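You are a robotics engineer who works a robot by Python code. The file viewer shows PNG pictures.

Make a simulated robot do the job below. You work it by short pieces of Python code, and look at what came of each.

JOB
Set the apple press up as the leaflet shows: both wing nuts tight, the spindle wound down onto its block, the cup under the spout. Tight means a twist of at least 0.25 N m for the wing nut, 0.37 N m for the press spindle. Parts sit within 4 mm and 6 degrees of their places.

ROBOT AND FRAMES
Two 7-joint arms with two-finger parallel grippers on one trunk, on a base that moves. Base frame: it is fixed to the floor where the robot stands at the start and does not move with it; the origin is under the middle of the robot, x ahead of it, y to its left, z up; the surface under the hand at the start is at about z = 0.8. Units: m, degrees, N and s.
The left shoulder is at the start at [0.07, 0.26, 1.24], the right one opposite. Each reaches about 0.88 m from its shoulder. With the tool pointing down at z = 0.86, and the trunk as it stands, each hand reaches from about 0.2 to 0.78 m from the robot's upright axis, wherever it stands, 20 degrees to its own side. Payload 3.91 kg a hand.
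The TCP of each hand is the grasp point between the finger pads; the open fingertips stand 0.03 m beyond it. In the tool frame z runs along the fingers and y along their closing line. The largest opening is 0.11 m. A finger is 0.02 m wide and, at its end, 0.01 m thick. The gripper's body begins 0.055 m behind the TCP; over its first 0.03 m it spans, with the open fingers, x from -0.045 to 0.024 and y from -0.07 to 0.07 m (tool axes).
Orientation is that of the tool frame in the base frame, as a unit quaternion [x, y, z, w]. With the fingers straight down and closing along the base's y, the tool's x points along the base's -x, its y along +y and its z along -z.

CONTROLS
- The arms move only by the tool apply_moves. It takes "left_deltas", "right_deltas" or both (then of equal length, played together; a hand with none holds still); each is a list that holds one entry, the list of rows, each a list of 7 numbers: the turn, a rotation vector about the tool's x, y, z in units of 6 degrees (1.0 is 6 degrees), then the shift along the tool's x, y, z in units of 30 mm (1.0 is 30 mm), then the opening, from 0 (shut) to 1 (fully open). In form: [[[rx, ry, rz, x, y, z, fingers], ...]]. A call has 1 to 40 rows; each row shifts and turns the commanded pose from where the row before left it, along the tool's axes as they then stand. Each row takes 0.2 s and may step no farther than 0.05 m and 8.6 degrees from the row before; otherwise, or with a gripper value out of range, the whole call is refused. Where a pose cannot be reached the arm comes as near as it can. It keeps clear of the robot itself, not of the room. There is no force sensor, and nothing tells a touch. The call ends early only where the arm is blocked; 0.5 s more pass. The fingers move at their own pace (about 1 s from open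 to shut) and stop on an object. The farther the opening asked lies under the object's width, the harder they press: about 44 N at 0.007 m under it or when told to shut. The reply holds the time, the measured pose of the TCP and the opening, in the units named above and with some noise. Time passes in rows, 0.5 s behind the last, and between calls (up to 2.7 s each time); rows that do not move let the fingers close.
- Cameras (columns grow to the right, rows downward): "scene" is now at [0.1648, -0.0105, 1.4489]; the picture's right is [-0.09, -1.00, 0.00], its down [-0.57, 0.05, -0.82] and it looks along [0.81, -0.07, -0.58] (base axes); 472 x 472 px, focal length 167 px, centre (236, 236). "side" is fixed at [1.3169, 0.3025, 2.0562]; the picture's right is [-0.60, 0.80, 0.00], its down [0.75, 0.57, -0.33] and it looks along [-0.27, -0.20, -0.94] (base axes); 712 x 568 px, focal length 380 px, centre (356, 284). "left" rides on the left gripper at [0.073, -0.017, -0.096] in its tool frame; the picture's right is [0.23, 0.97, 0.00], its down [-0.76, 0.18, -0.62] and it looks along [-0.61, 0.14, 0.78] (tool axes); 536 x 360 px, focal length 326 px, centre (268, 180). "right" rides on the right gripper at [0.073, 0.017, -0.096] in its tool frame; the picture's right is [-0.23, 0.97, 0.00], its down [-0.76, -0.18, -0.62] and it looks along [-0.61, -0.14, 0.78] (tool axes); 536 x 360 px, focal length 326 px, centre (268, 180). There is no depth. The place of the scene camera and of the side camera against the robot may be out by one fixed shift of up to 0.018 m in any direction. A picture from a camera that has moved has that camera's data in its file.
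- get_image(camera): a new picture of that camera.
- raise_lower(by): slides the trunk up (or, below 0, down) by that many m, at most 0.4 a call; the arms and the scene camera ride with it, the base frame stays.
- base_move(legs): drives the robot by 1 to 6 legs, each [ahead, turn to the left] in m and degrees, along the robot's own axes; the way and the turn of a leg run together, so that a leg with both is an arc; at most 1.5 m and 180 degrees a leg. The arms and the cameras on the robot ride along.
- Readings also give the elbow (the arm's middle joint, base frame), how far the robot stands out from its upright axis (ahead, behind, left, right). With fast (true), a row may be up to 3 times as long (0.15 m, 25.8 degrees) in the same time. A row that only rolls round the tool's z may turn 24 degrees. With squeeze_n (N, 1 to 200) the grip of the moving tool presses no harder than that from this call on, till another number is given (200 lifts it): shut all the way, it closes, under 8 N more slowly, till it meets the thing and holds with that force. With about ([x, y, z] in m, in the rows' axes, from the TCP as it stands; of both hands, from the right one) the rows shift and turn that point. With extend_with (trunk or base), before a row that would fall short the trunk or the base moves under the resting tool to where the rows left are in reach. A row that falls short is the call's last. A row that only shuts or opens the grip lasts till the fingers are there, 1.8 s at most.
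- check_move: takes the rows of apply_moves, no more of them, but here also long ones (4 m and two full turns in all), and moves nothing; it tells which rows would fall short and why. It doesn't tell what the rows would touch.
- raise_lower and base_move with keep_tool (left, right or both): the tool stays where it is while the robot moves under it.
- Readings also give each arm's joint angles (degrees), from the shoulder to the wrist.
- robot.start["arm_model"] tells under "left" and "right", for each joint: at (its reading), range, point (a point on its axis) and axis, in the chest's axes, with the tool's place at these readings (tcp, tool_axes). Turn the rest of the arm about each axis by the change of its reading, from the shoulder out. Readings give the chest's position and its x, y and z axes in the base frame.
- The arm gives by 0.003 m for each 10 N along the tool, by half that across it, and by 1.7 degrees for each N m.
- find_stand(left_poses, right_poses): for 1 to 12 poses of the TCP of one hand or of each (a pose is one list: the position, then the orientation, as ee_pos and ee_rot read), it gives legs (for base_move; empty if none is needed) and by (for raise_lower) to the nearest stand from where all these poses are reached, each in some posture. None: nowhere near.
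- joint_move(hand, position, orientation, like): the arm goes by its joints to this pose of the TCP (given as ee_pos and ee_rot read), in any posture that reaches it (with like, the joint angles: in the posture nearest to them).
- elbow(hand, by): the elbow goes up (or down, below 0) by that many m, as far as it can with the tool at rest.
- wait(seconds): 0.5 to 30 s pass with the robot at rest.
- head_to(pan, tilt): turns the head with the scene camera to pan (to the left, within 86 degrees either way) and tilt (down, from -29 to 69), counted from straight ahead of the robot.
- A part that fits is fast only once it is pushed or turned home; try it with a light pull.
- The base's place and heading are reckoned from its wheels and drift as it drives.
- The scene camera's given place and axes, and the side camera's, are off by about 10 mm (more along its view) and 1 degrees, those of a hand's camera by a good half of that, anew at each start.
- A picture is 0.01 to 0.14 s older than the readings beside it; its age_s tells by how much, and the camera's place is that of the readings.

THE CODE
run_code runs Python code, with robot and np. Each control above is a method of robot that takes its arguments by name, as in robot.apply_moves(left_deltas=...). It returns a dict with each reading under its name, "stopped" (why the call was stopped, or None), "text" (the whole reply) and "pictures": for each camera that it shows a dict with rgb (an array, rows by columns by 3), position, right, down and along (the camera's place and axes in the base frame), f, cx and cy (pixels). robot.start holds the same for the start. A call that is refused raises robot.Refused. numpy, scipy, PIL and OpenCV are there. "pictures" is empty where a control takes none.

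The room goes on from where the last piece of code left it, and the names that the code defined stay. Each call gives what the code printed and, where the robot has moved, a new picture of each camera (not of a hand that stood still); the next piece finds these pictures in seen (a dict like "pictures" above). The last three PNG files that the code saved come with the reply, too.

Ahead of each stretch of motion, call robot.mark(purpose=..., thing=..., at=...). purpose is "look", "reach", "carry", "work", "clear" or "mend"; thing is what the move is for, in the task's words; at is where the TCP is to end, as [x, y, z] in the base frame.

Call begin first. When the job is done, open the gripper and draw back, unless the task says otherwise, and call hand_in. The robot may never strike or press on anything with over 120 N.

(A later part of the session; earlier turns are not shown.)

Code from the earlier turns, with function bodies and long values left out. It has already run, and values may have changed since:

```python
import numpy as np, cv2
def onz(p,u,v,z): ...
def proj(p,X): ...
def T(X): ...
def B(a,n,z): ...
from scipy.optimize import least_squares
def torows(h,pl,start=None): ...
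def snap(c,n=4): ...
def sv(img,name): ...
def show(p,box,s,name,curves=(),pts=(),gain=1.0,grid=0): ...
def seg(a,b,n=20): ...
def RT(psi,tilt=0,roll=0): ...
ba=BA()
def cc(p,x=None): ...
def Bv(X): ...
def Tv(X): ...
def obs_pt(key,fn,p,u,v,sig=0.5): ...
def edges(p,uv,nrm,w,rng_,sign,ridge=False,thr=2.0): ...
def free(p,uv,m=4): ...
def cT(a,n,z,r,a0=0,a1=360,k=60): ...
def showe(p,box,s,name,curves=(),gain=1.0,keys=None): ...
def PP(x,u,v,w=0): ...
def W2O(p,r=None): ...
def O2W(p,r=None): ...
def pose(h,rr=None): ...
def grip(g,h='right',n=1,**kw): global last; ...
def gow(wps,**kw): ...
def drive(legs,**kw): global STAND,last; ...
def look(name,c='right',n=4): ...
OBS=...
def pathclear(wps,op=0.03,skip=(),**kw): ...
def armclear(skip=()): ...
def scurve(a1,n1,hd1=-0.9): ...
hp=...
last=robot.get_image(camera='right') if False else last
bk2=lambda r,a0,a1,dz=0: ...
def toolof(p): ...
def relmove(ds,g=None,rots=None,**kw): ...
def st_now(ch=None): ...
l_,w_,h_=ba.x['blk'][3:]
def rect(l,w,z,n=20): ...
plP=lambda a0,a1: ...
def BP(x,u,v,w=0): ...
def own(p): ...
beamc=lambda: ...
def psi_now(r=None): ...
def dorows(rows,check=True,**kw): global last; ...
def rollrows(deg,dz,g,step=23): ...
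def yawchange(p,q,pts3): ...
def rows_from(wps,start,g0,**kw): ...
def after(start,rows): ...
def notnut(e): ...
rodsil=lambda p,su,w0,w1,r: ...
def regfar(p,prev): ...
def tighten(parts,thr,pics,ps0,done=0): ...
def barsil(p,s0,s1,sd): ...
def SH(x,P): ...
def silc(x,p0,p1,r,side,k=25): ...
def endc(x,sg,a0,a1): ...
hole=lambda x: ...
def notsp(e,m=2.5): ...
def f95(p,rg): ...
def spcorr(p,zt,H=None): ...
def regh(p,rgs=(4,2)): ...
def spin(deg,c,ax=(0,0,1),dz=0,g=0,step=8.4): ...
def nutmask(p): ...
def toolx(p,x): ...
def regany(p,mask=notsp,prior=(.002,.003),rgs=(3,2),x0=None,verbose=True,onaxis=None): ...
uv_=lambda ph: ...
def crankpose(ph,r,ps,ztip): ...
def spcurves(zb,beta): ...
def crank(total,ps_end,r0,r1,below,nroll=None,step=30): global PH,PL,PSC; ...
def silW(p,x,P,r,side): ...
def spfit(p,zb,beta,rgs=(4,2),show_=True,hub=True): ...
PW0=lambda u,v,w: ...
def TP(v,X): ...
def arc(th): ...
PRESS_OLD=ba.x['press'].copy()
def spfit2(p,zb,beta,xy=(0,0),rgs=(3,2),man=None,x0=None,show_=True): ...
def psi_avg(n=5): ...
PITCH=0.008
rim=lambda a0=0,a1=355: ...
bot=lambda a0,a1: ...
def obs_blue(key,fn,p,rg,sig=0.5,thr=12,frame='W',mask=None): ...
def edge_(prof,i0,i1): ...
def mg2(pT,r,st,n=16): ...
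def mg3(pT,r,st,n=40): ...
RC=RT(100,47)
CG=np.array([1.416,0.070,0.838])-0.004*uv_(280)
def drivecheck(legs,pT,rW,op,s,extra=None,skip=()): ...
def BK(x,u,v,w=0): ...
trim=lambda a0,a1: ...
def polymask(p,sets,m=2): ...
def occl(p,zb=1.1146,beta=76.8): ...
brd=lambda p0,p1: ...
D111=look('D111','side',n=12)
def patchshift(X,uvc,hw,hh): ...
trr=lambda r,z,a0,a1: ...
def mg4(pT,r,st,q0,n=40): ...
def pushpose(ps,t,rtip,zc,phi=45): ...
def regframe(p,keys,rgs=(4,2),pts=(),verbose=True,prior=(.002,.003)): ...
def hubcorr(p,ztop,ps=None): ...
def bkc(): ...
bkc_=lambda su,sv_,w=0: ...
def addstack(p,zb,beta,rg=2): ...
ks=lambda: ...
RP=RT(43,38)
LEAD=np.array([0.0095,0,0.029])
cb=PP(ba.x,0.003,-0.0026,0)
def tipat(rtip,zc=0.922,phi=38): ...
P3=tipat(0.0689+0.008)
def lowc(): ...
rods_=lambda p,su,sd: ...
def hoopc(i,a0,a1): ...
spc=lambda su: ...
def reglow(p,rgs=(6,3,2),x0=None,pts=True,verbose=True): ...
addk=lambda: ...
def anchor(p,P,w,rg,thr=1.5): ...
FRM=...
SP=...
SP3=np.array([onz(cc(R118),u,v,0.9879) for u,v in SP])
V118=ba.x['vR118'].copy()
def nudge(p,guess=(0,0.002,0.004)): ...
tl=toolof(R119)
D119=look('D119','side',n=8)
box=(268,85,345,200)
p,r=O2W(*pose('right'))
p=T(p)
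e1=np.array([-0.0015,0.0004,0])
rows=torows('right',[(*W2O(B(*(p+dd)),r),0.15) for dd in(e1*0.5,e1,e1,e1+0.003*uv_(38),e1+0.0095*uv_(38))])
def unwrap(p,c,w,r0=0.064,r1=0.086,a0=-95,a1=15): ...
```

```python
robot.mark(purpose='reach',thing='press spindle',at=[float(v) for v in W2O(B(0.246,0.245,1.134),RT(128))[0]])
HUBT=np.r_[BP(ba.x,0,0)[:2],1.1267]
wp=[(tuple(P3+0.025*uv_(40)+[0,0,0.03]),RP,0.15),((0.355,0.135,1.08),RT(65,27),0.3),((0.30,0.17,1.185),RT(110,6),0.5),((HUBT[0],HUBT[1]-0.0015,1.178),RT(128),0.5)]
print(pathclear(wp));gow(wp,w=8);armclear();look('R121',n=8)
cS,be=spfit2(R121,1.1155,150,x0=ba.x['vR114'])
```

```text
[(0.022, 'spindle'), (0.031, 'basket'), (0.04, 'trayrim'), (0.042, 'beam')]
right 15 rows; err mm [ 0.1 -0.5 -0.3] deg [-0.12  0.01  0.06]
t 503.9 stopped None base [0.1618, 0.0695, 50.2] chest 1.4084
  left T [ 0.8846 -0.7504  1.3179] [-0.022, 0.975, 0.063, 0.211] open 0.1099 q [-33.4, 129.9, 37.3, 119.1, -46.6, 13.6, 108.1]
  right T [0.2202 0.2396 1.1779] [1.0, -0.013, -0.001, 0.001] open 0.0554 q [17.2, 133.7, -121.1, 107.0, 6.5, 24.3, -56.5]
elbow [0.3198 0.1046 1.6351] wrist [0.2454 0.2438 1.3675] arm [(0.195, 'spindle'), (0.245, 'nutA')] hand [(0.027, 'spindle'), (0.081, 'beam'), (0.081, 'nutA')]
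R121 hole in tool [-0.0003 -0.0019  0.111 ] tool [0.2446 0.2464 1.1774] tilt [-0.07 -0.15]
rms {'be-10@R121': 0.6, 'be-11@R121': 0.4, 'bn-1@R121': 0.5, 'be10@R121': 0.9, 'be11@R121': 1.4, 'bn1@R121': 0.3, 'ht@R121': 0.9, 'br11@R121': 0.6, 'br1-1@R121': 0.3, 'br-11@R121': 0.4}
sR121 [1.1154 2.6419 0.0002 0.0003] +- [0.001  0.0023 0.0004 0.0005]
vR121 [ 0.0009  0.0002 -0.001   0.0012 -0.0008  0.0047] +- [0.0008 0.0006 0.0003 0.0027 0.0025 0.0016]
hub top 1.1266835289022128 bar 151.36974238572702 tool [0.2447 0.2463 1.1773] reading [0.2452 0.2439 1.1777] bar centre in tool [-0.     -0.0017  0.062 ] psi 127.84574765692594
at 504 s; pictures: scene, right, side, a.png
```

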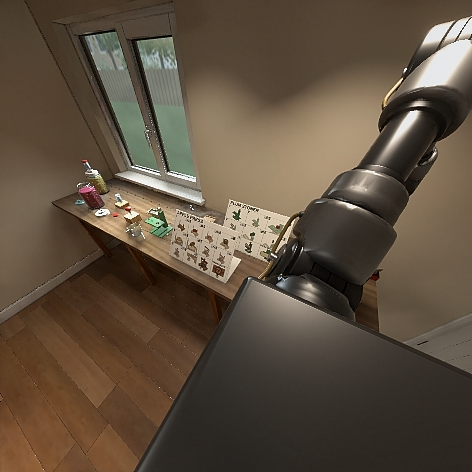

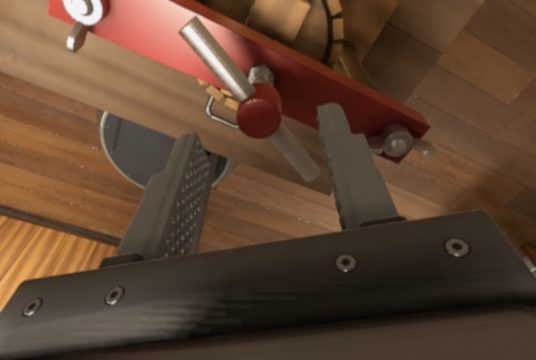

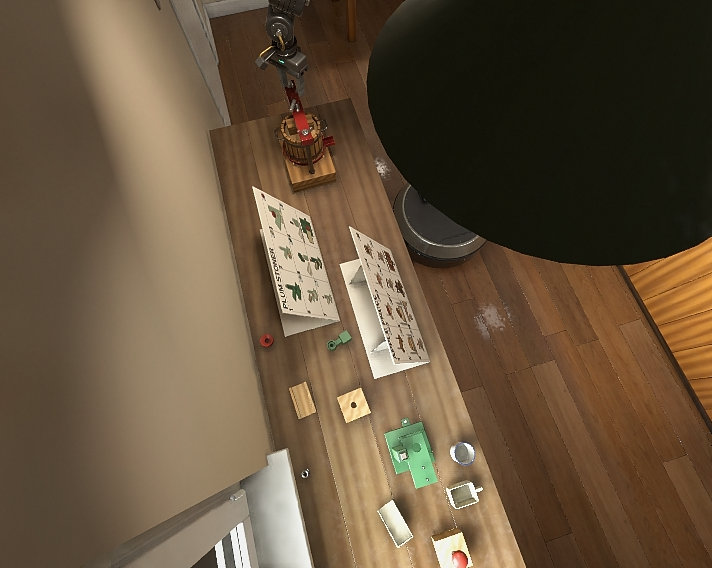

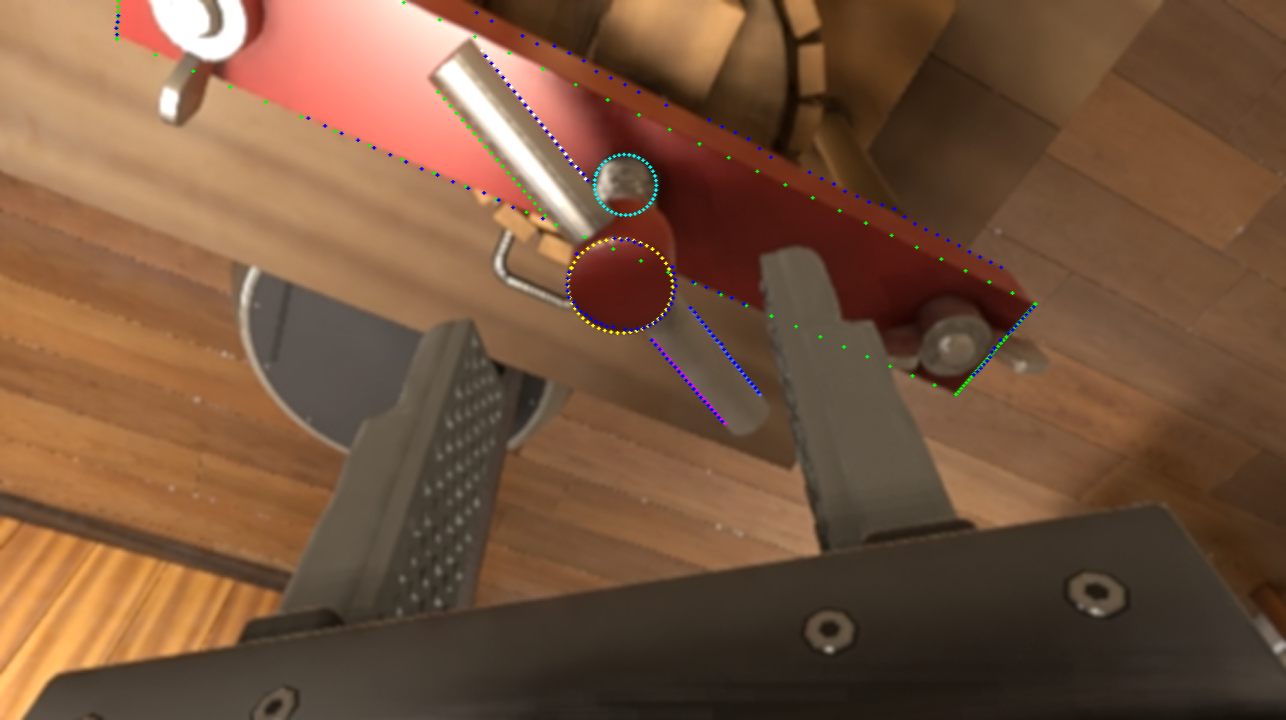

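```python
dT,q=hubcorr(R121,1.1267,130);print(dT,q.as_rotvec(degrees=True))
relmove([dT*[1,1,0.4],dT],rots=[q,q],g=0.42,v=0.02,rnd=0.008)
look('R122',n=8);cS,be=spfit2(R122,1.1155,151.4,x0=ba.x['vR121'],show_=False);print(hubcorr(R122,1.1267)[0])
MID={k:ba.x[k].copy() for k in('bk2','pl2c','bkz')}
for k in('bk2','pl2c','bkz'): ba.x[k][:2]+=[-0.0021,0.0028]
ba.x['bkz'][2]+=0.016
stc=lambda:[bk2(0.0689,0,355)(ba.x),bk2(0.0604,0,355)(ba.x),plP(0,355)(ba.x),BK(ba.x,*rect(w_,l_,0,20).T)]
sv(np.vstack([showe(p,(160,0,400,135),4,None,stc(),gain=1.4,keys=()) for p in(R121,R122)]),'a.png')
```

```text
[ 0.0007 -0.001  -0.0431] [ 0.1893 -0.0361  2.1543]
right 4 rows; err mm [ 0.4  0.1 -0.4] deg [ 0.31 -0.07  0.15]
t 505.5 stopped None base [0.1618, 0.0695, 50.2] chest 1.4084
  left T [ 0.8844 -0.7501  1.3181] [-0.022, 0.975, 0.063, 0.211] open 0.1099 q [-33.4, 129.9, 37.3, 119.1, -46.6, 13.6, 108.1]
  right T [0.2213 0.2393 1.1344] [1.0, 0.007, 0.002, -0.003] open 0.0463 q [20.9, 128.4, -124.1, 105.7, 7.3, 20.2, -58.5]
R122 hole in tool [-0.0003  0.0009  0.0669] tool [0.2463 0.2452 1.1332] tilt [-0.22  0.31]
rms {'be-10@R122': 0.2, 'be-11@R122': 0.7, 'bn-1@R122': 0.6, 'be10@R122': 0.6, 'be11@R122': 1.9, 'bn1@R122': 0.2, 'ht@R122': 0.4, 'br11@R122': 0.9, 'br1-1@R122': 0.2, 'br-11@R122': 0.4, 'br-1-1@R122': 0.9}
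sR122 [1.1163 2.6471 0.0006 0.0005] +- [0.0006 0.0018 0.0004 0.0004]
vR122 [ 0.0007 -0.0011 -0.0003 -0.0021  0.0021  0.0009] +- [0.0007 0.0006 0.0002 0.0026 0.0025 0.0014]
hub top 1.1275720208220814 bar 151.6654355798129 tool [0.2462 0.2451 1.1332] reading [0.2462 0.2432 1.1341] bar centre in tool [0.0003 0.0004 0.0169] psi 130.42582027164033
[-0.0009  0.0001  0.001 ]
at 506 s; pictures: scene, right, side, a.png
```

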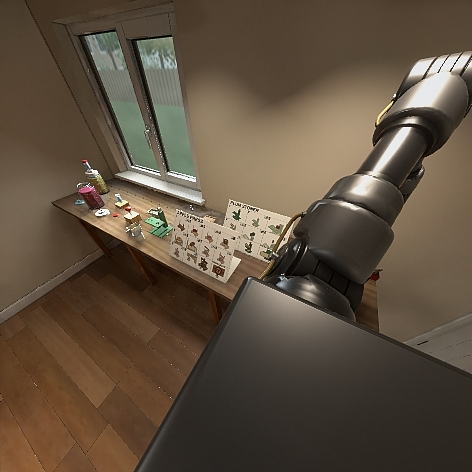

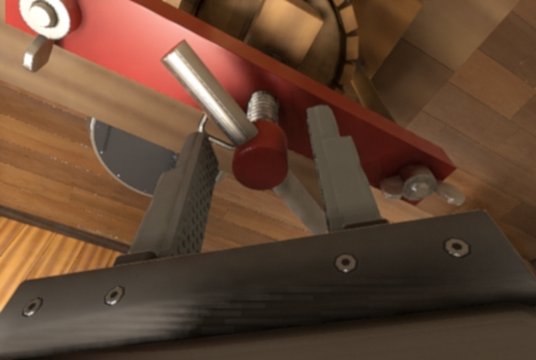

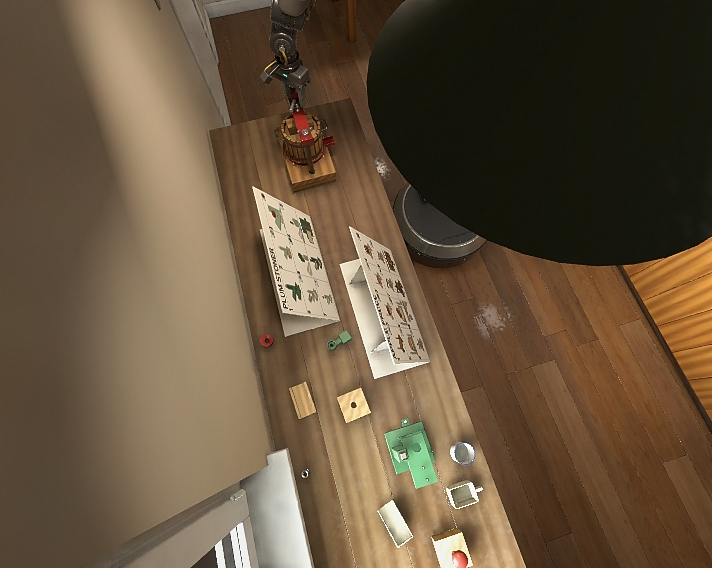

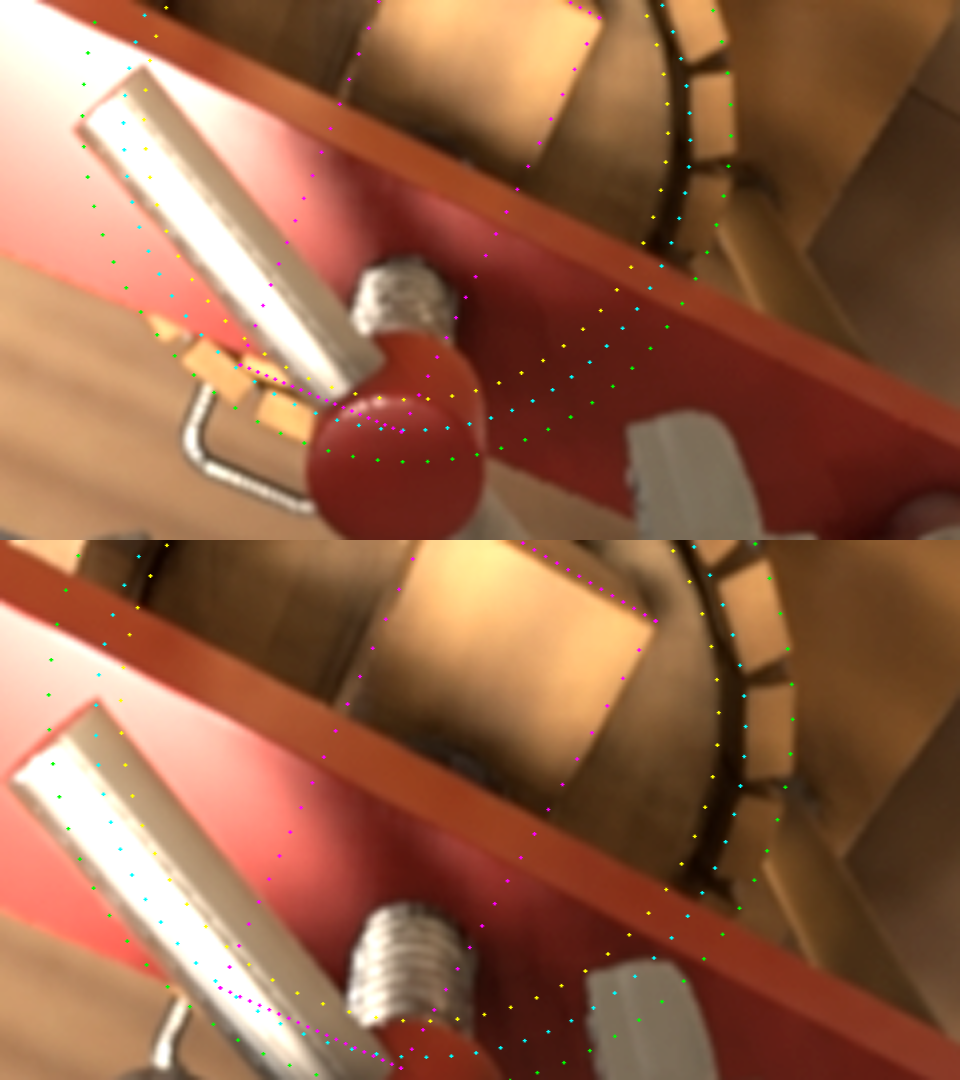

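```python
robot.mark(purpose='work',thing='press spindle',at=[float(v) for v in pose('right')[0]])
dorows([[0,0,0,0,0.0008/0.03,0,0.36]]);grip(0,squeeze_n=200);ps0=psi_now();O0=last['right_opening'];done=0;pics=[snap('right',2)];lag=0;LG=[]
for i in range(12):
    dd=40 if i==0 else (12 if lag<0.3 and done<60 else (7 if lag<0.75 else 4))
    dorows(rollrows(dd,-PITCH*dd/360*(1 if lag<0.6 else 0.5),0));done+=dd;lag=psi_now()-(ps0-done);LG.append((done,round(lag,2)));pics.append(snap('right',2))
    if lag>1.05 or last['right_opening']>O0+0.001 or done>95: break
print(LG);look('R123',n=6)
sv(np.hstack([show(p_,(150,0,380,250),1,None,gain=1.2) for p_ in pics[-6:]]),'b.png')
cS,be=spfit2(R123,1.114,psi_now()+26,x0=ba.x['vR122'])
```

```text
1 rows T [0.2463 0.2432 1.1351] psi 130.39 open 0.0395 q [20.9, 128.6, -124.1, 105.8, 7.4, 20.2, -58.6] t 506.1
opening 0.0232 stopped None T [0.2451 0.2432 1.1351]
3 rows T [0.2464 0.2429 1.1339] psi 90.28 open 0.0232 q [26.5, 130.8, -122.6, 105.9, -0.3, 19.9, -21.1] t 507.9
1 rows T [0.2463 0.2425 1.1337] psi 78.81 open 0.0232 q [28.0, 131.4, -122.1, 106.0, -2.5, 19.8, -10.4] t 508.4
1 rows T [0.2462 0.2427 1.1336] psi 71.94 open 0.0232 q [29.0, 131.8, -121.8, 106.0, -3.9, 19.6, -4.0] t 508.9
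1 rows T [0.2462 0.2429 1.1336] psi 65.05 open 0.0231 q [29.8, 132.1, -121.4, 105.9, -5.3, 19.7, 2.5] t 509.6
1 rows T [0.2461 0.2433 1.1332] psi 58.47 open 0.0231 q [30.8, 132.4, -121.1, 105.7, -6.6, 20.0, 8.6] t 510.1
[(40, np.float64(-0.04)), (52, np.float64(0.48)), (59, np.float64(0.62)), (66, np.float64(0.73)), (73, np.float64(1.14))]
R123 hole in tool [0.0013 0.0002 0.0647] tool [0.2462 0.2443 1.131 ] tilt [-0.06  0.31]
rms {'be-10@R123': 0.2, 'be10@R123': 1.1, 'be11@R123': 1.1, 'bn1@R123': 1.0, 'ht@R123': 0.8, 'br-11@R123': 0.5, 'br-1-1@R123': 0.6}
sR123 [1.1136 1.4815 0.0001 0.0002] +- [0.0008 0.0053 0.0008 0.0005]
vR123 [-0.0003 -0.0022 -0.0003  0.0006 -0.0007  0.0022] +- [0.0008 0.0006 0.0008 0.0025 0.0025 0.0018]
hub top 1.1249436477429748 bar 84.88366292703542 tool [0.2461 0.2444 1.1311] reading [0.2461 0.2433 1.1332] bar centre in tool [ 0.0011 -0.      0.0174] psi 58.48423828165116
at 510 s; pictures: scene, right, side, b.png, a.png
```

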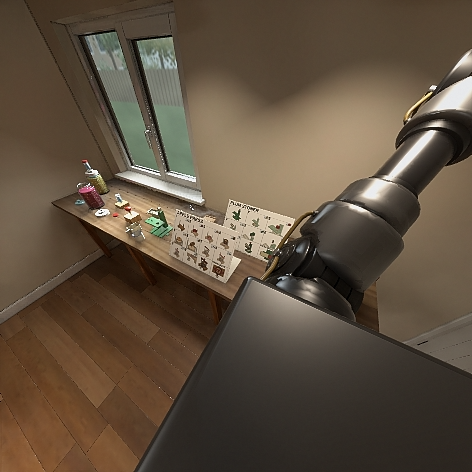

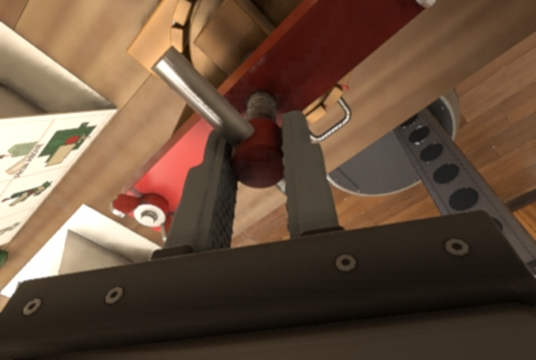

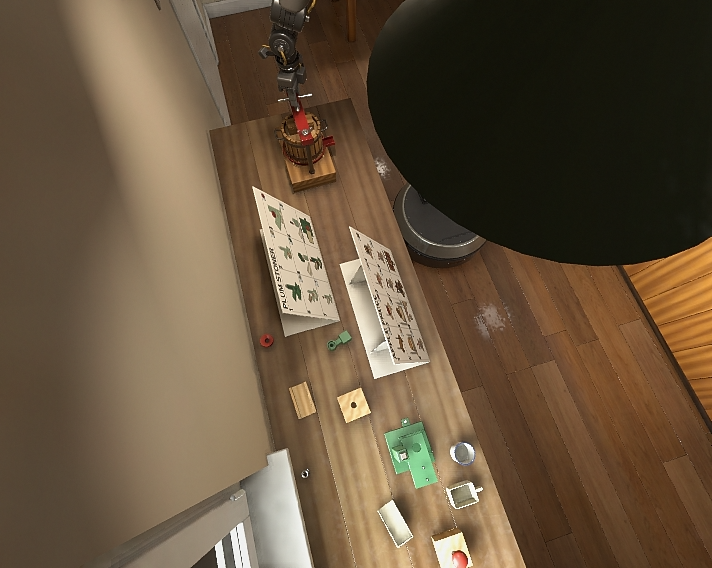

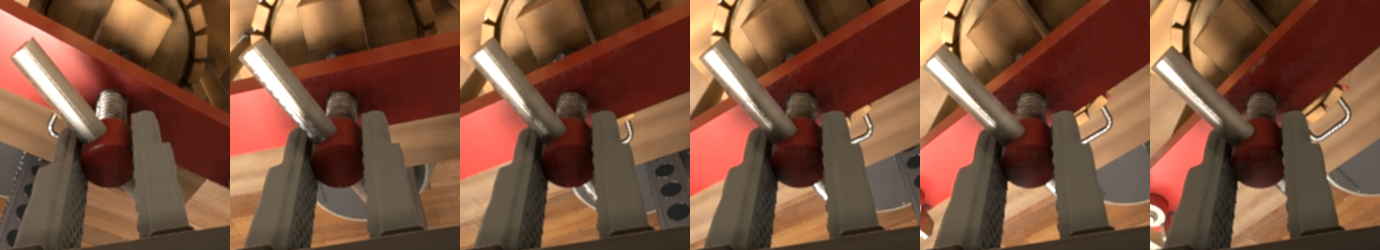

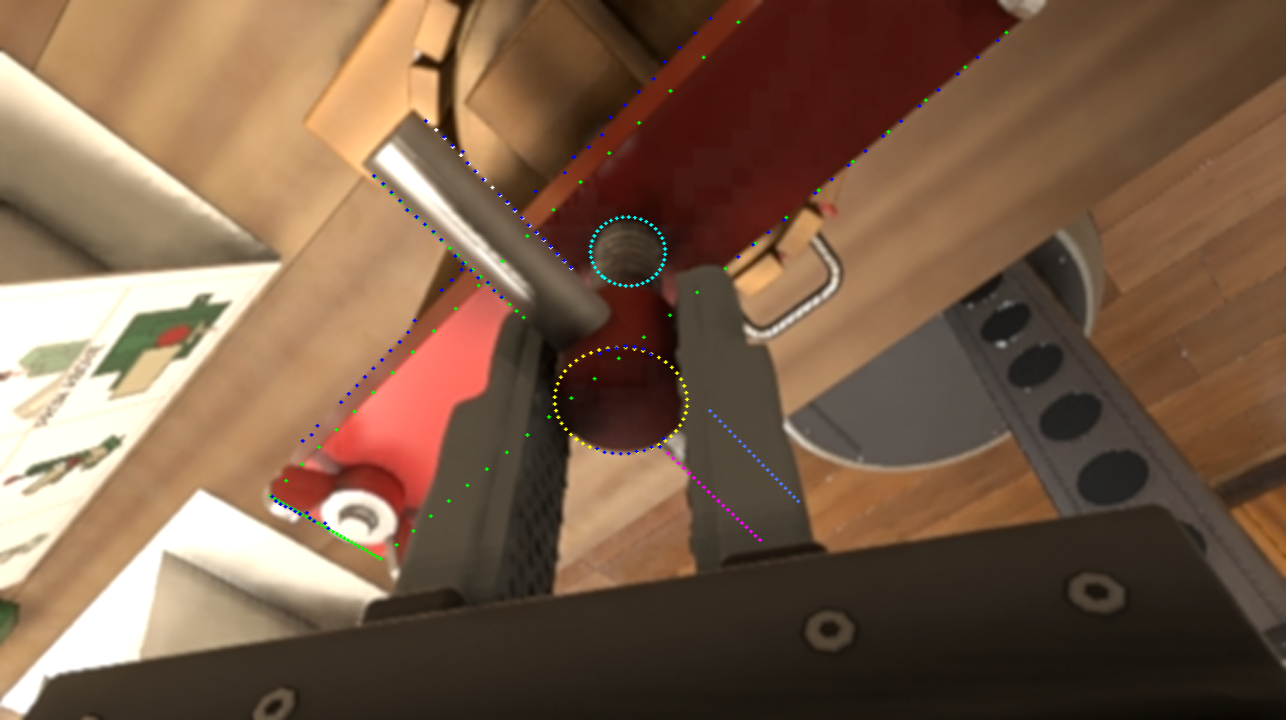

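```python
robot.mark(purpose='clear',thing='press spindle',at=[float(v) for v in W2O(B(0.25,0.235,1.185),RT(65))[0]])
psa=psi_now();grip(0.5);print('spring-back',psa-psi_now());look('R124',n=6)
cS,be=spfit2(R124,1.114,85,x0=ba.x['vR123'])
g=cv2.cvtColor(R123['rgb'],cv2.COLOR_RGB2GRAY);pts=np.array([T(onz(cc(R123),u,v,z)) for u,v,z in((128,52,0.868),(195,42,1.014),(173,23,0.988),(320,140,0.977),(348,118,0.977),(144,215,1.085),(116,108,1.067),(84,205,1.067))])
print(yawchange(R123,R124,pts))
```

```text
opening 0.0552 stopped None T [0.246  0.2435 1.1333]
spring-back 0.9321430955397716
R124 hole in tool [0.0015 0.0003 0.0643] tool [0.2465 0.2442 1.1307] tilt [-0.04  0.27]
rms {'be-10@R124': 0.1, 'be-11@R124': 0.4, 'be10@R124': 1.5, 'be11@R124': 1.2, 'ht@R124': 0.5, 'br11@R124': 1.4, 'br1-1@R124': 1.2, 'br-11@R124': 0.7, 'br-1-1@R124': 0.5}
sR124 [ 1.113   1.4888  0.0002 -0.0002] +- [0.0008 0.0027 0.0012 0.0004]
vR124 [ 0.0004 -0.0006  0.0007 -0.0006  0.001   0.0003] +- [0.001  0.0008 0.0008 0.0028 0.0027 0.0019]
hub top 1.1243413459441542 bar 85.30392954205526 tool [0.2462 0.2443 1.1308] reading [0.246  0.2435 1.1333] bar centre in tool [0.0009 0.0001 0.0178] psi 57.55655876327549
shift mm [ 0.73 -0.42  1.03] turn [ 0.127  0.197 -1.159] rms 27.3
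-1.1589074489202122
at 511 s; pictures: scene, right, side, a.png
```

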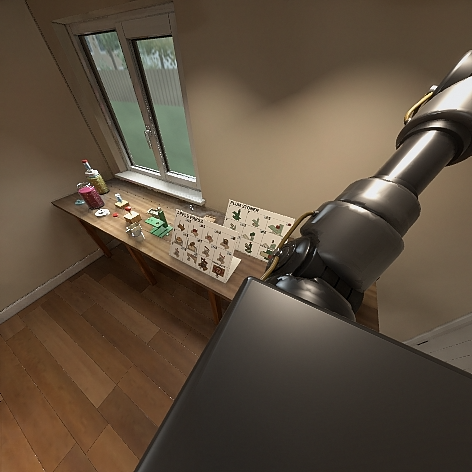

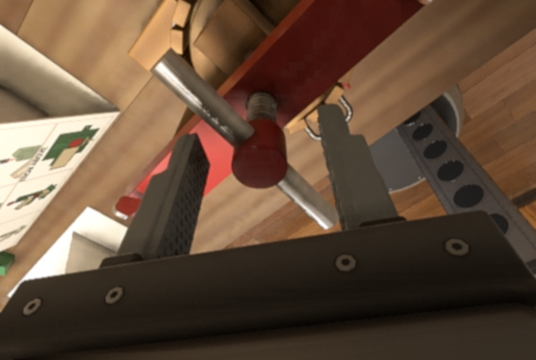

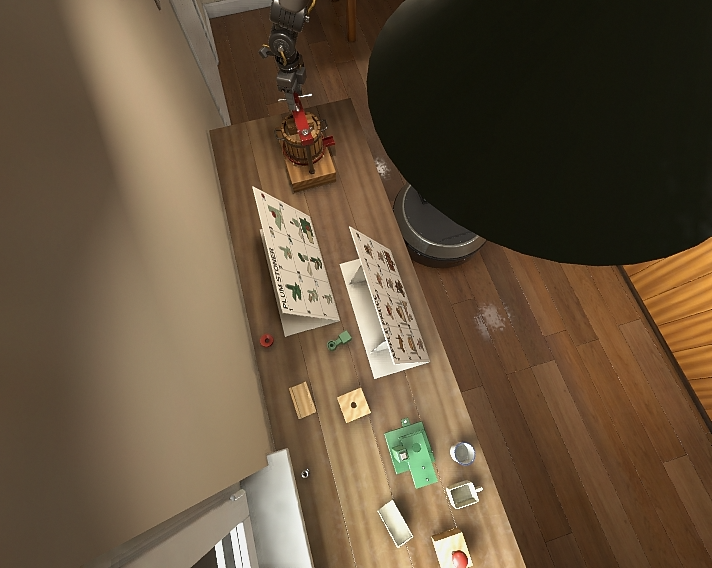

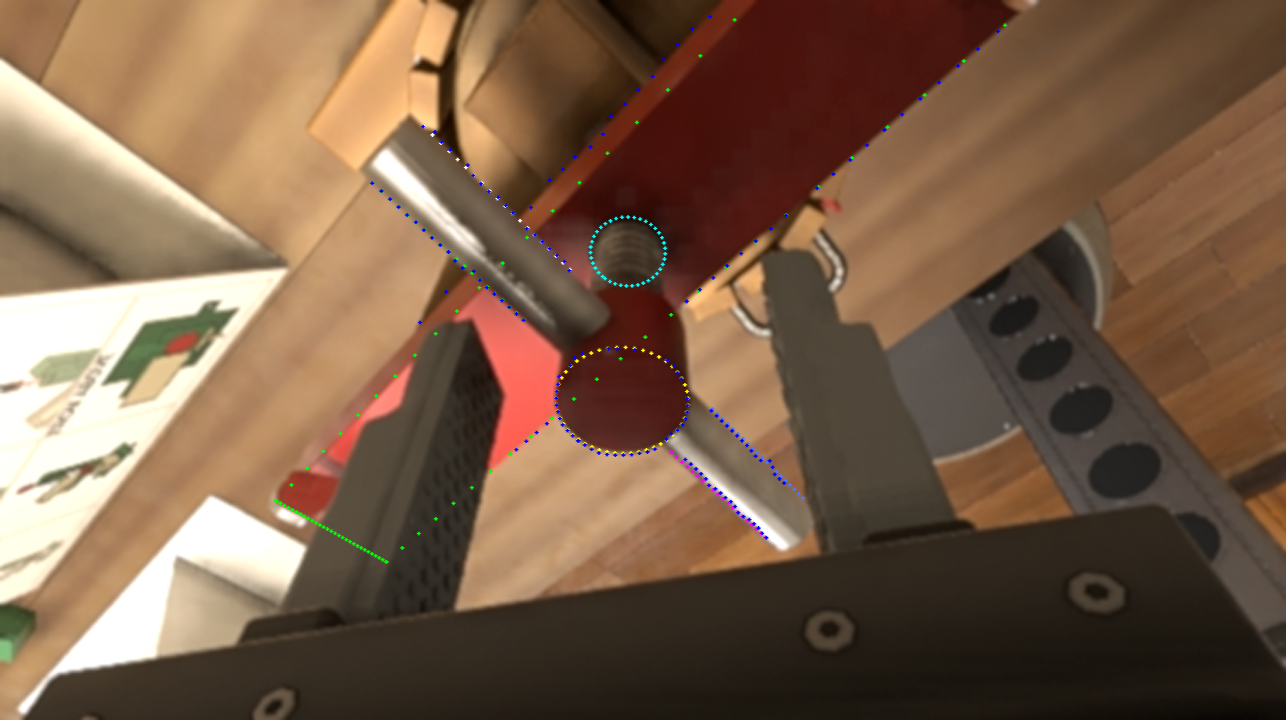

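```python
def topdown(p,z,box,s=4000):
    U,V=np.meshgrid(np.arange(box[0],box[1],1/s),np.arange(box[3],box[2],-1/s));X=PP(ba.x,U,V,z-ba.x['press'][3]);uv=proj(cc(p),Bv(X.reshape(-1,3))).reshape(*U.shape,2).astype(np.float32)-0.5
    return np.clip(cv2.remap(p['rgb'],uv[...,0],uv[...,1],cv2.INTER_CUBIC)*1.3,0,255).astype(np.uint8)
pn=ba.x['press'].copy();ba.x['press']=PRESS_OLD.copy();t0_=topdown(R99,1.088,(-0.15,0.15,-0.04,0.04));ba.x['press']=pn
sv(np.vstack([t0_,topdown(R114,1.088,(-0.15,0.15,-0.04,0.04)),topdown(R122,1.088,(-0.15,0.15,-0.04,0.04))]),'b.png')
showe(R124,(110,0,380,150),4.5,'a.png',stc()+[PP(ba.x,*rect(0.1339,0.084,0,40).T)],gain=1.5,keys=())
OBS['spindle']=np.vstack([seg(HUBT-[0,0,0.006]-0.056*uv_(85),HUBT-[0,0,0.006]+0.056*uv_(85),20),cT(HUBT[0],HUBT[1],1.126,0.0118,k=12)])
s=st_now();print(s)
for dx,dy,z,t in((0.30,0.50,0.94,40),(0.30,0.51,0.95,35),(0.34,0.50,0.94,38)):
    print(dx,dy,z,t,mg3((s[0]+dx,s[1]+dy,z),RT(101,t),s),drivecheck(scurve(1.416-dx,-0.49),(s[0]+dx,s[1]+dy,z),RT(101,t),0.085,s))
```

```text
(np.float64(0.33936175239339017), np.float64(-0.4487144119863812), np.float64(-0.22917926313769987), 1.4084)
0.3 0.5 0.94 40 (16, [-17, 51, -22, 120, 1, -99, -65]) [(0.045, 'apple'), (0.062, 'cup'), (0.105, 'stoner'), (0.115, 'jug')]
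0.3 0.51 0.95 35 (18, [-22, 43, -9, 121, 9, -97, -85]) [(0.042, 'apple'), (0.068, 'cup'), (0.102, 'stoner'), (0.117, 'jug')]
0.34 0.5 0.94 38 (16, [-10, 47, -24, 115, 12, -99, -79]) [(0.044, 'apple'), (0.062, 'cup'), (0.105, 'stoner'), (0.115, 'jug')]
at 511 s; pictures: b.png, a.png
```

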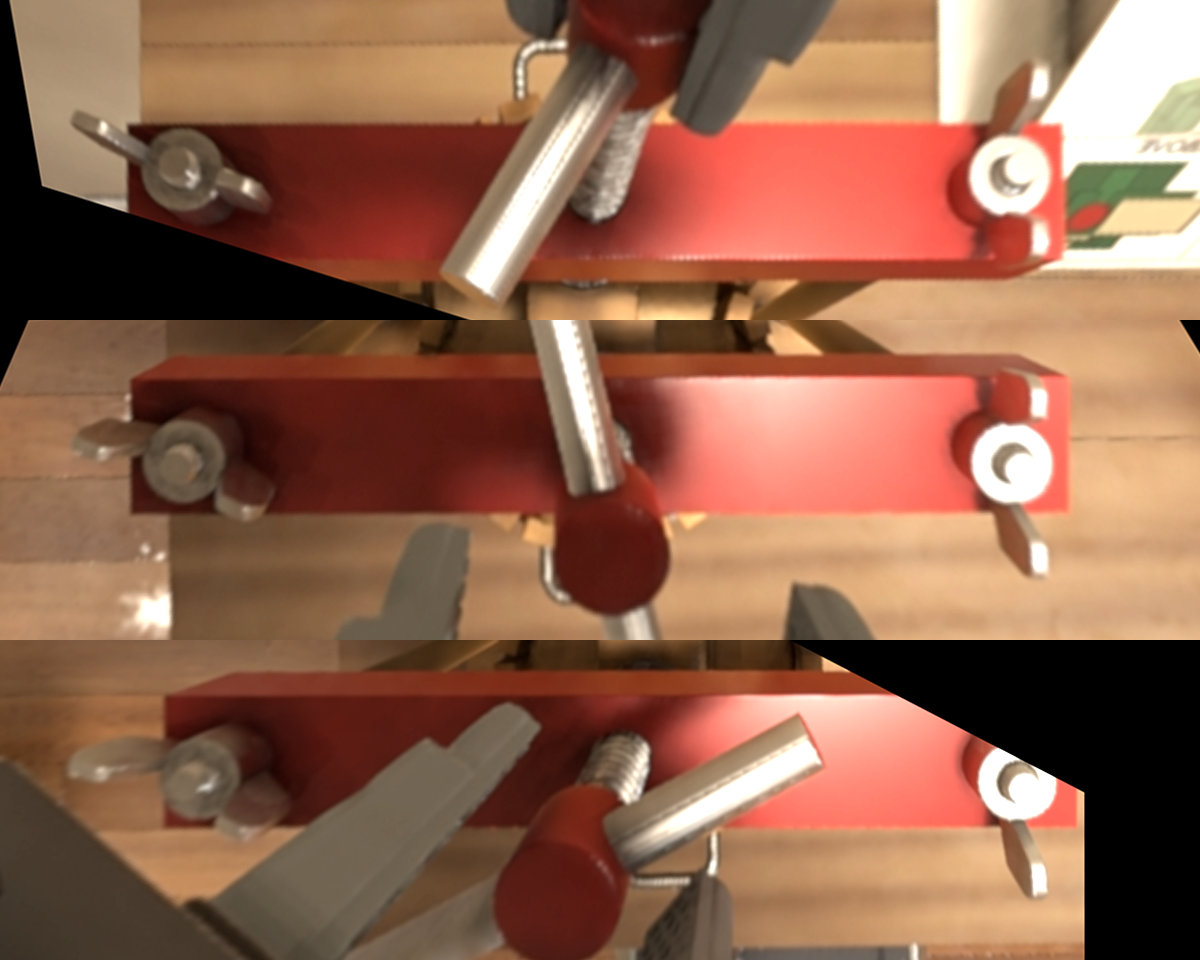

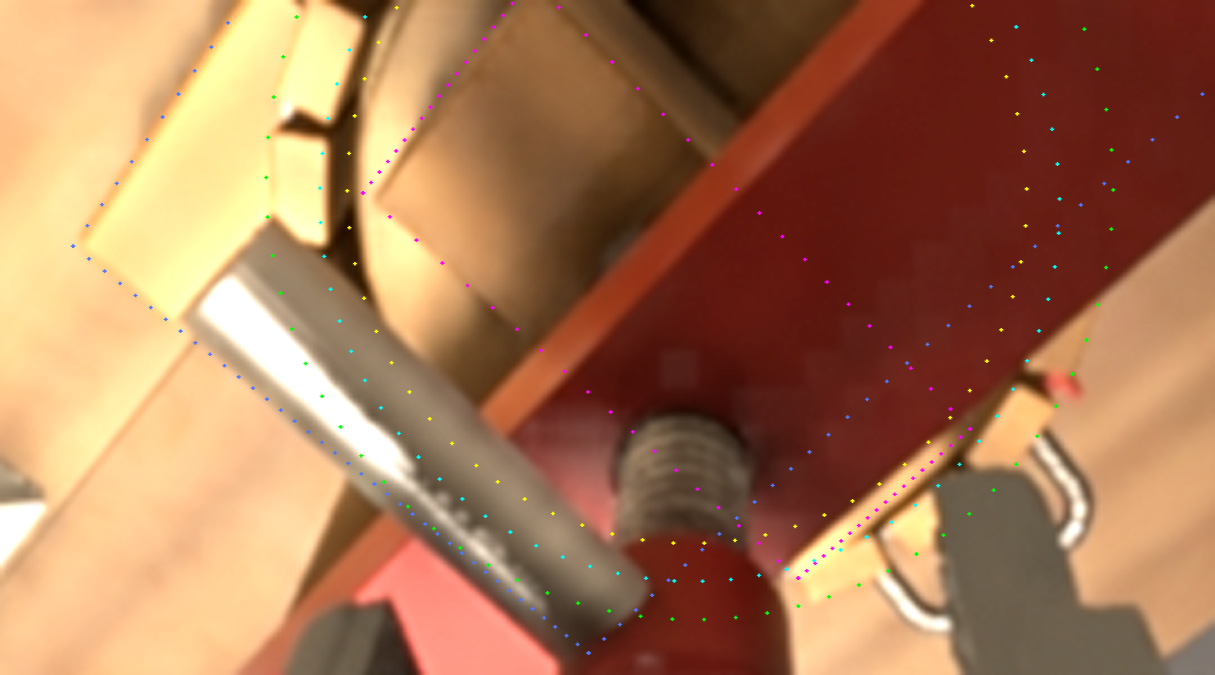

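```python
robot.mark(purpose='reach',thing='cup',at=[float(v) for v in W2O(B(*CG),RC)[0]])
p=T(O2W(*pose('right'))[0])
wp=[((p[0],p[1],1.185),RT(58),0.5,0.025),((0.36,0.13,1.185),RT(80,12),0.6),((0.56,0.055,1.04),RT(96,31),0.78),((s[0]+0.30,s[1]+0.50,0.94),RT(101,40),0.78)]
print(pathclear(wp,rnd=0.02));r_=gow(wp,v=0.045,w=8,rnd=0.02);armclear();print(last['right_joint angles'])
```

```text
[(0.015, 'spindle'), (0.048, 'beam'), (0.057, 'apple'), (0.058, 'nutA')]
NOT RUN: 16 right hand would fall short: row 7, 8, 9, 10, 11, 12, 13 (row 7: joint 4 at its end (1 is at the shoulder); short by 0.015 m and 2.0 degrees; another posture of the arm reaches the last pose; with extend_with the robot looks for a place from which the rows are in reach)
elbow [0.2717 0.1097 1.6027] wrist [0.2452 0.2438 1.3237] arm [(0.153, 'spindle'), (0.203, 'nutA')] hand [(0.013, 'spindle'), (0.037, 'beam'), (0.054, 'nutA')]
[30.9, 132.5, -121.1, 105.7, -6.7, 20.0, 9.5]
at 511 s; pictures: scene, side
```

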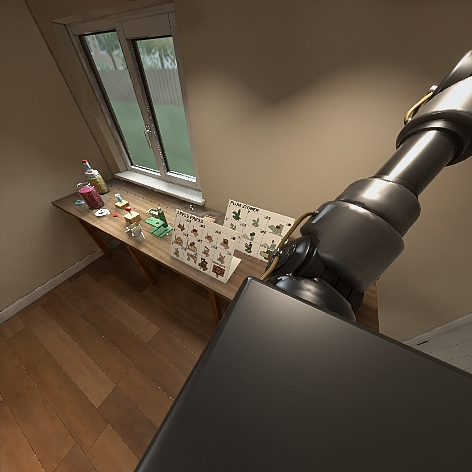

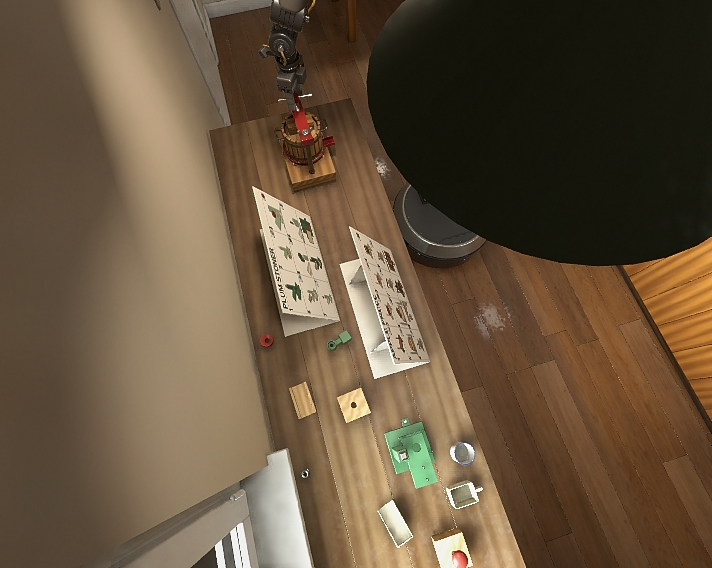

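```python
wp=[((p[0],p[1],1.185),RT(58),0.5,0.025),((0.43,0.19,1.17),RT(78,2),0.6),((0.56,0.105,1.00),RT(94,18),0.78),((s[0]+0.31,s[1]+0.505,0.925),RT(101,40),0.78)]
print(pathclear(wp,rnd=0.02),drivecheck(scurve(1.106,-0.49),wp[-1][0],wp[-1][1],0.085,s))
r_=gow(wp,v=0.045,w=8,rnd=0.02);armclear();print(last['right_joint angles'])
```

```text
[(0.015, 'spindle'), (0.043, 'apple'), (0.048, 'beam'), (0.057, 'nutA')] [(0.033, 'apple'), (0.047, 'cup'), (0.094, 'stoner'), (0.102, 'table')]
right 16 rows; err mm [2.3 0.1 0.3] deg [ 0.07 -0.18 -0.14]
t 515.5 stopped None base [0.1618, 0.0695, 50.2] chest 1.4096
  left T [ 0.8844 -0.7505  1.3182] [-0.023, 0.975, 0.064, 0.211] open 0.1099 q [-33.5, 129.9, 37.3, 119.1, -46.6, 13.5, 108.1]
  right T [0.6355 0.0765 0.9243] [0.91, -0.234, 0.333, 0.084] open 0.0862 q [70.9, 42.6, -137.1, 111.5, -83.4, -51.2, 81.2]
elbow [0.6756 0.0548 1.2926] wrist [ 0.6275 -0.062   1.0712] arm [(0.203, 'apple'), (0.308, 'table')] hand [(0.041, 'apple'), (0.102, 'table'), (0.236, 'plum')]
[70.9, 42.6, -137.1, 111.5, -83.4, -51.2, 81.2]
at 516 s; pictures: scene, right, side
```

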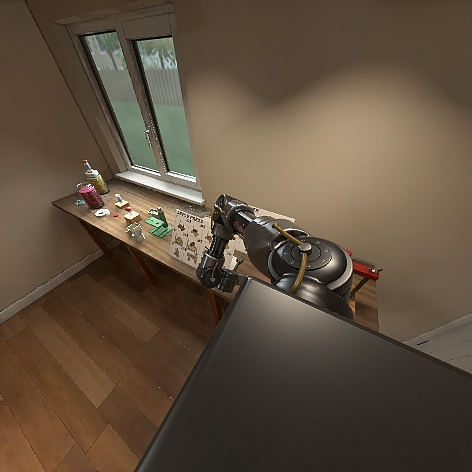

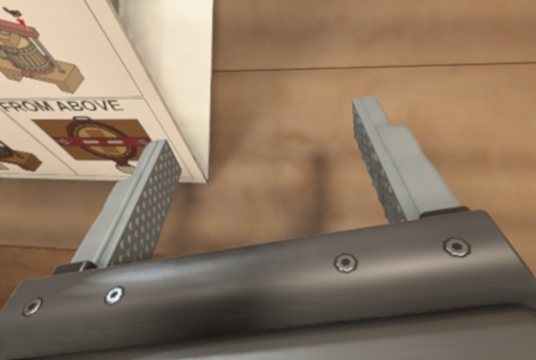

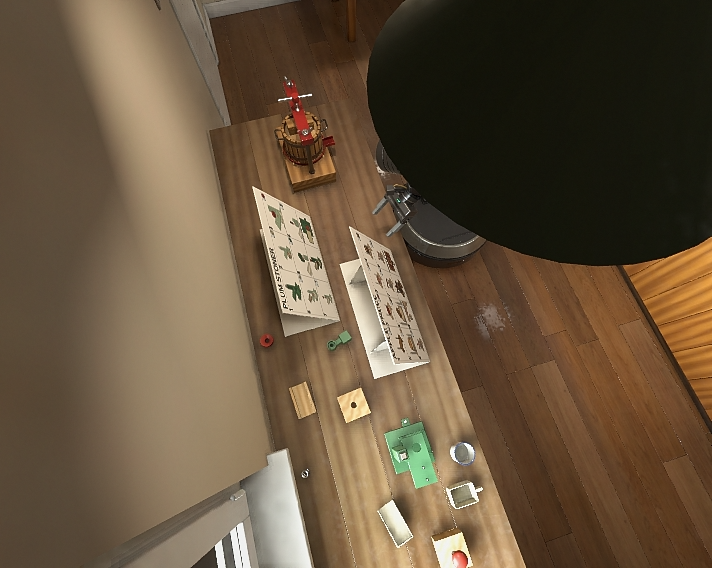

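```python
look('R125');ft=T(onz(cc(R125),207,181,0.80));print('leaflet foot',ft)
pT,rW=O2W(*pose('right'));legs=scurve(1.106,-0.495);ck=drivecheck(legs,T(pT),rW,0.086,st_now());print(legs,ck)
if ft[1]>0.045 and ck[0][0]>0.028:
    drive(legs);look('R126',n=6);print(T(O2W(*pose('right'))[0]))
    showe(R126,(0,0,536,290),2.5,'a.png',[rim()(ba.x),bot(0,355)(ba.x)],gain=1.0)
```

```text
leaflet foot [0.7163 0.0577 0.8   ]
[[0.3843, 7.7], [0.3843, -8.37]] [(0.033, 'apple'), (0.049, 'cup'), (0.097, 'stoner'), (0.102, 'table')]
stand 16 at [ 1.1153 -0.4933] heading -1.0 stopped None t 520.5
[1.4147 0.0172 0.9252]
at 521 s; pictures: scene, right, left, side, a.png
```

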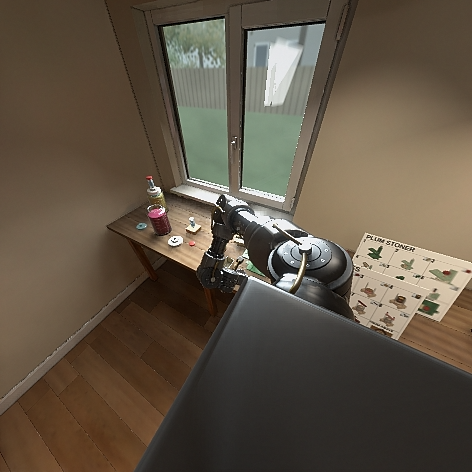

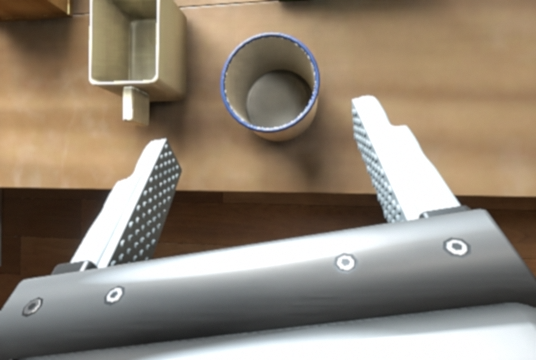

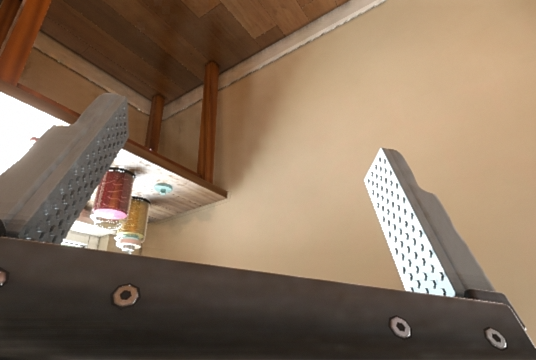

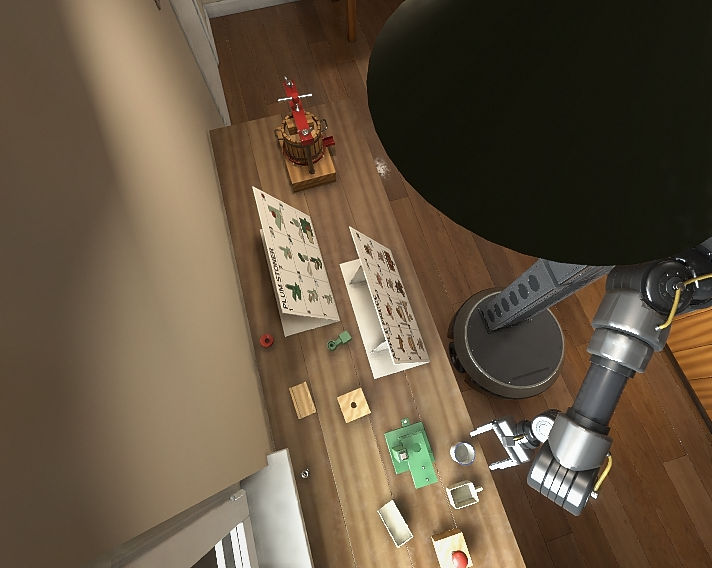

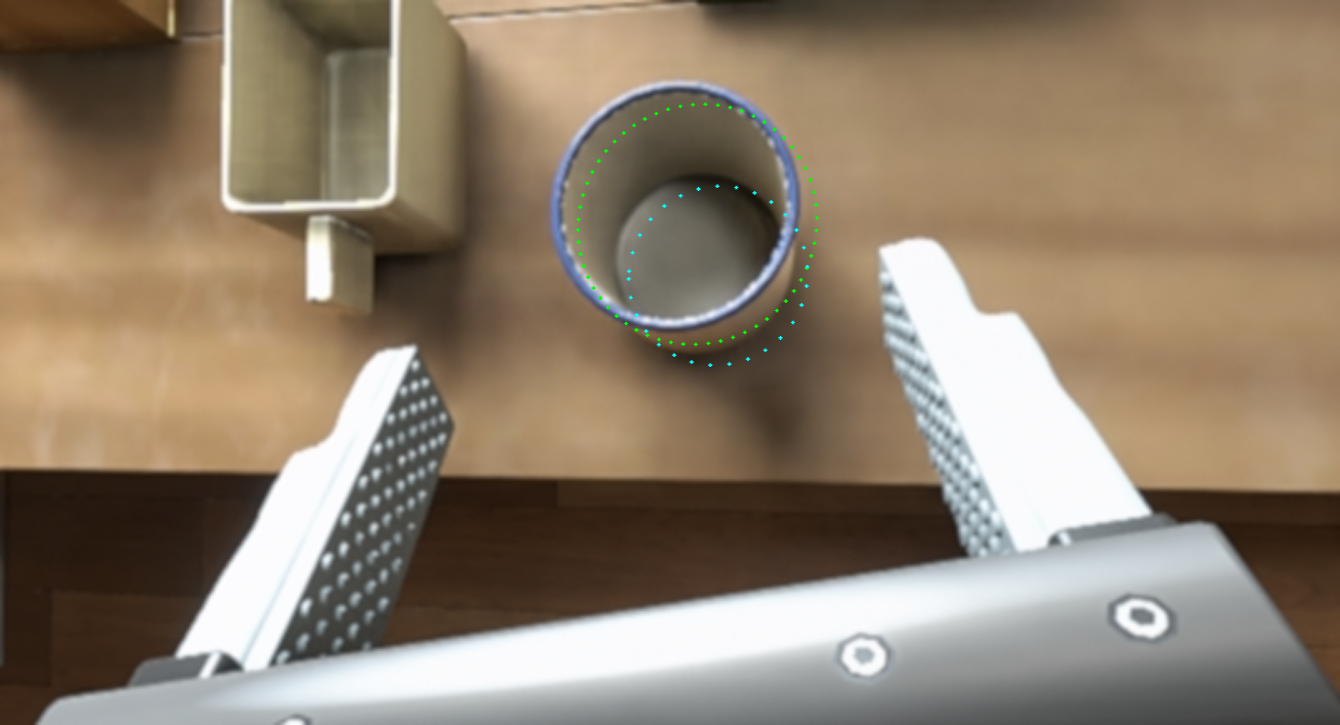

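```python
obs_pt('mc',lambda x:np.array([x['cup'][0],x['cup'][1],x['cup'][3]]),R126,676/2.5,206/2.5,2)
ba.solve(['st16','vR126'],own(R126),verbose=False)
for rg in(5,4): obs_blue('rim',rim(),R126,rg);ba.solve(['st16','vR126'],own(R126),verbose=rg==4)
ba.p('st16','vR126');print('table edge n',[T(onz(cc(R126),u,v,0.799)) for u,v in((20,188),(500,196))],'tool',T(toolof(R126)[0]),T(O2W(*pose('right'))[0]),psi_now())
RC=RT(101,46);CG=np.array([*ba.x['cup'][:2],0.838])-0.003*uv_(281)
zc=RC.apply([0,0,1]);pre=T(B(*CG)-0.045*zc)+[0,0,0.004]
wp=[(tuple(pre),RC,0.78),(tuple(CG),RC,0.78,0.015)];print(pre,pathclear(wp,rnd=0.015))
gow(wp,v=0.03,rnd=0.015);look('R127',n=6)
ba.add('vR127',np.zeros(6),[.002]*3+[.003]*3)
for rg in(9,6): obs_blue('rim',rim(),R127,rg);ba.solve(['vR127'],own(R127),verbose=rg==6)
ba.p('vR127');tl=toolof(R127);print('tool',T(tl[0]),'cup axis at grasp height in tool',tl[1].inv().apply(B(*ba.x['cup'][:2],0.838)-tl[0]))
showe(R127,(0,0,536,290),2.5,'a.png',[rim()(ba.x),bot(0,355)(ba.x)],gain=1.0);
```

```text
rms {'mc@R126': 0.6, 'rim@R126': 0.2}
st16 [-0.0188 -0.0506  0.0537] +- [0.0086 0.0046 0.0151]
vR126 [-0.      0.     -0.0001  0.0001 -0.     -0.    ] +- [0.0004 0.0004 0.0003 0.001  0.001  0.001 ]
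table edge n [array([1.6499, 0.0049, 0.799 ]), array([ 1.2579, -0.0017,  0.799 ])] tool [1.4103 0.0102 0.9244] [1.4093 0.0125 0.9252] 99.78409991323281
[1.4093 0.0355 0.8733] [(0.01, 'cup'), (0.016, 'table'), (0.036, 'stoner'), (0.043, 'jug')]
right 7 rows; err mm [-0.9 -0.6  0.5] deg [ 0.2  -0.1  -0.04]
t 522.4 stopped None base [0.6216, 0.6959, 49.4] chest 1.41
  left T [ 1.6618 -0.7445  1.3185] [-0.015, 0.975, 0.063, 0.211] open 0.1099 q [-33.6, 129.9, 37.3, 119.1, -46.5, 13.4, 108.1]
  right T [1.4019 0.1346 0.8381] [0.892, -0.228, 0.379, 0.095] open 0.0862 q [56.4, 44.9, -129.9, 87.9, -62.4, -58.3, 52.9]
rms {'rim@R127': 0.4}
vR127 [-0.0008  0.0023 -0.0005 -0.0003 -0.0001 -0.0001] +- [0.0004 0.0004 0.0002 0.0029 0.0029 0.003 ]
tool [1.4157 0.0649 0.8372] cup axis at grasp height in tool [0.0042 0.0006 0.0032]
at 522 s; pictures: scene, right, side, a.png
```

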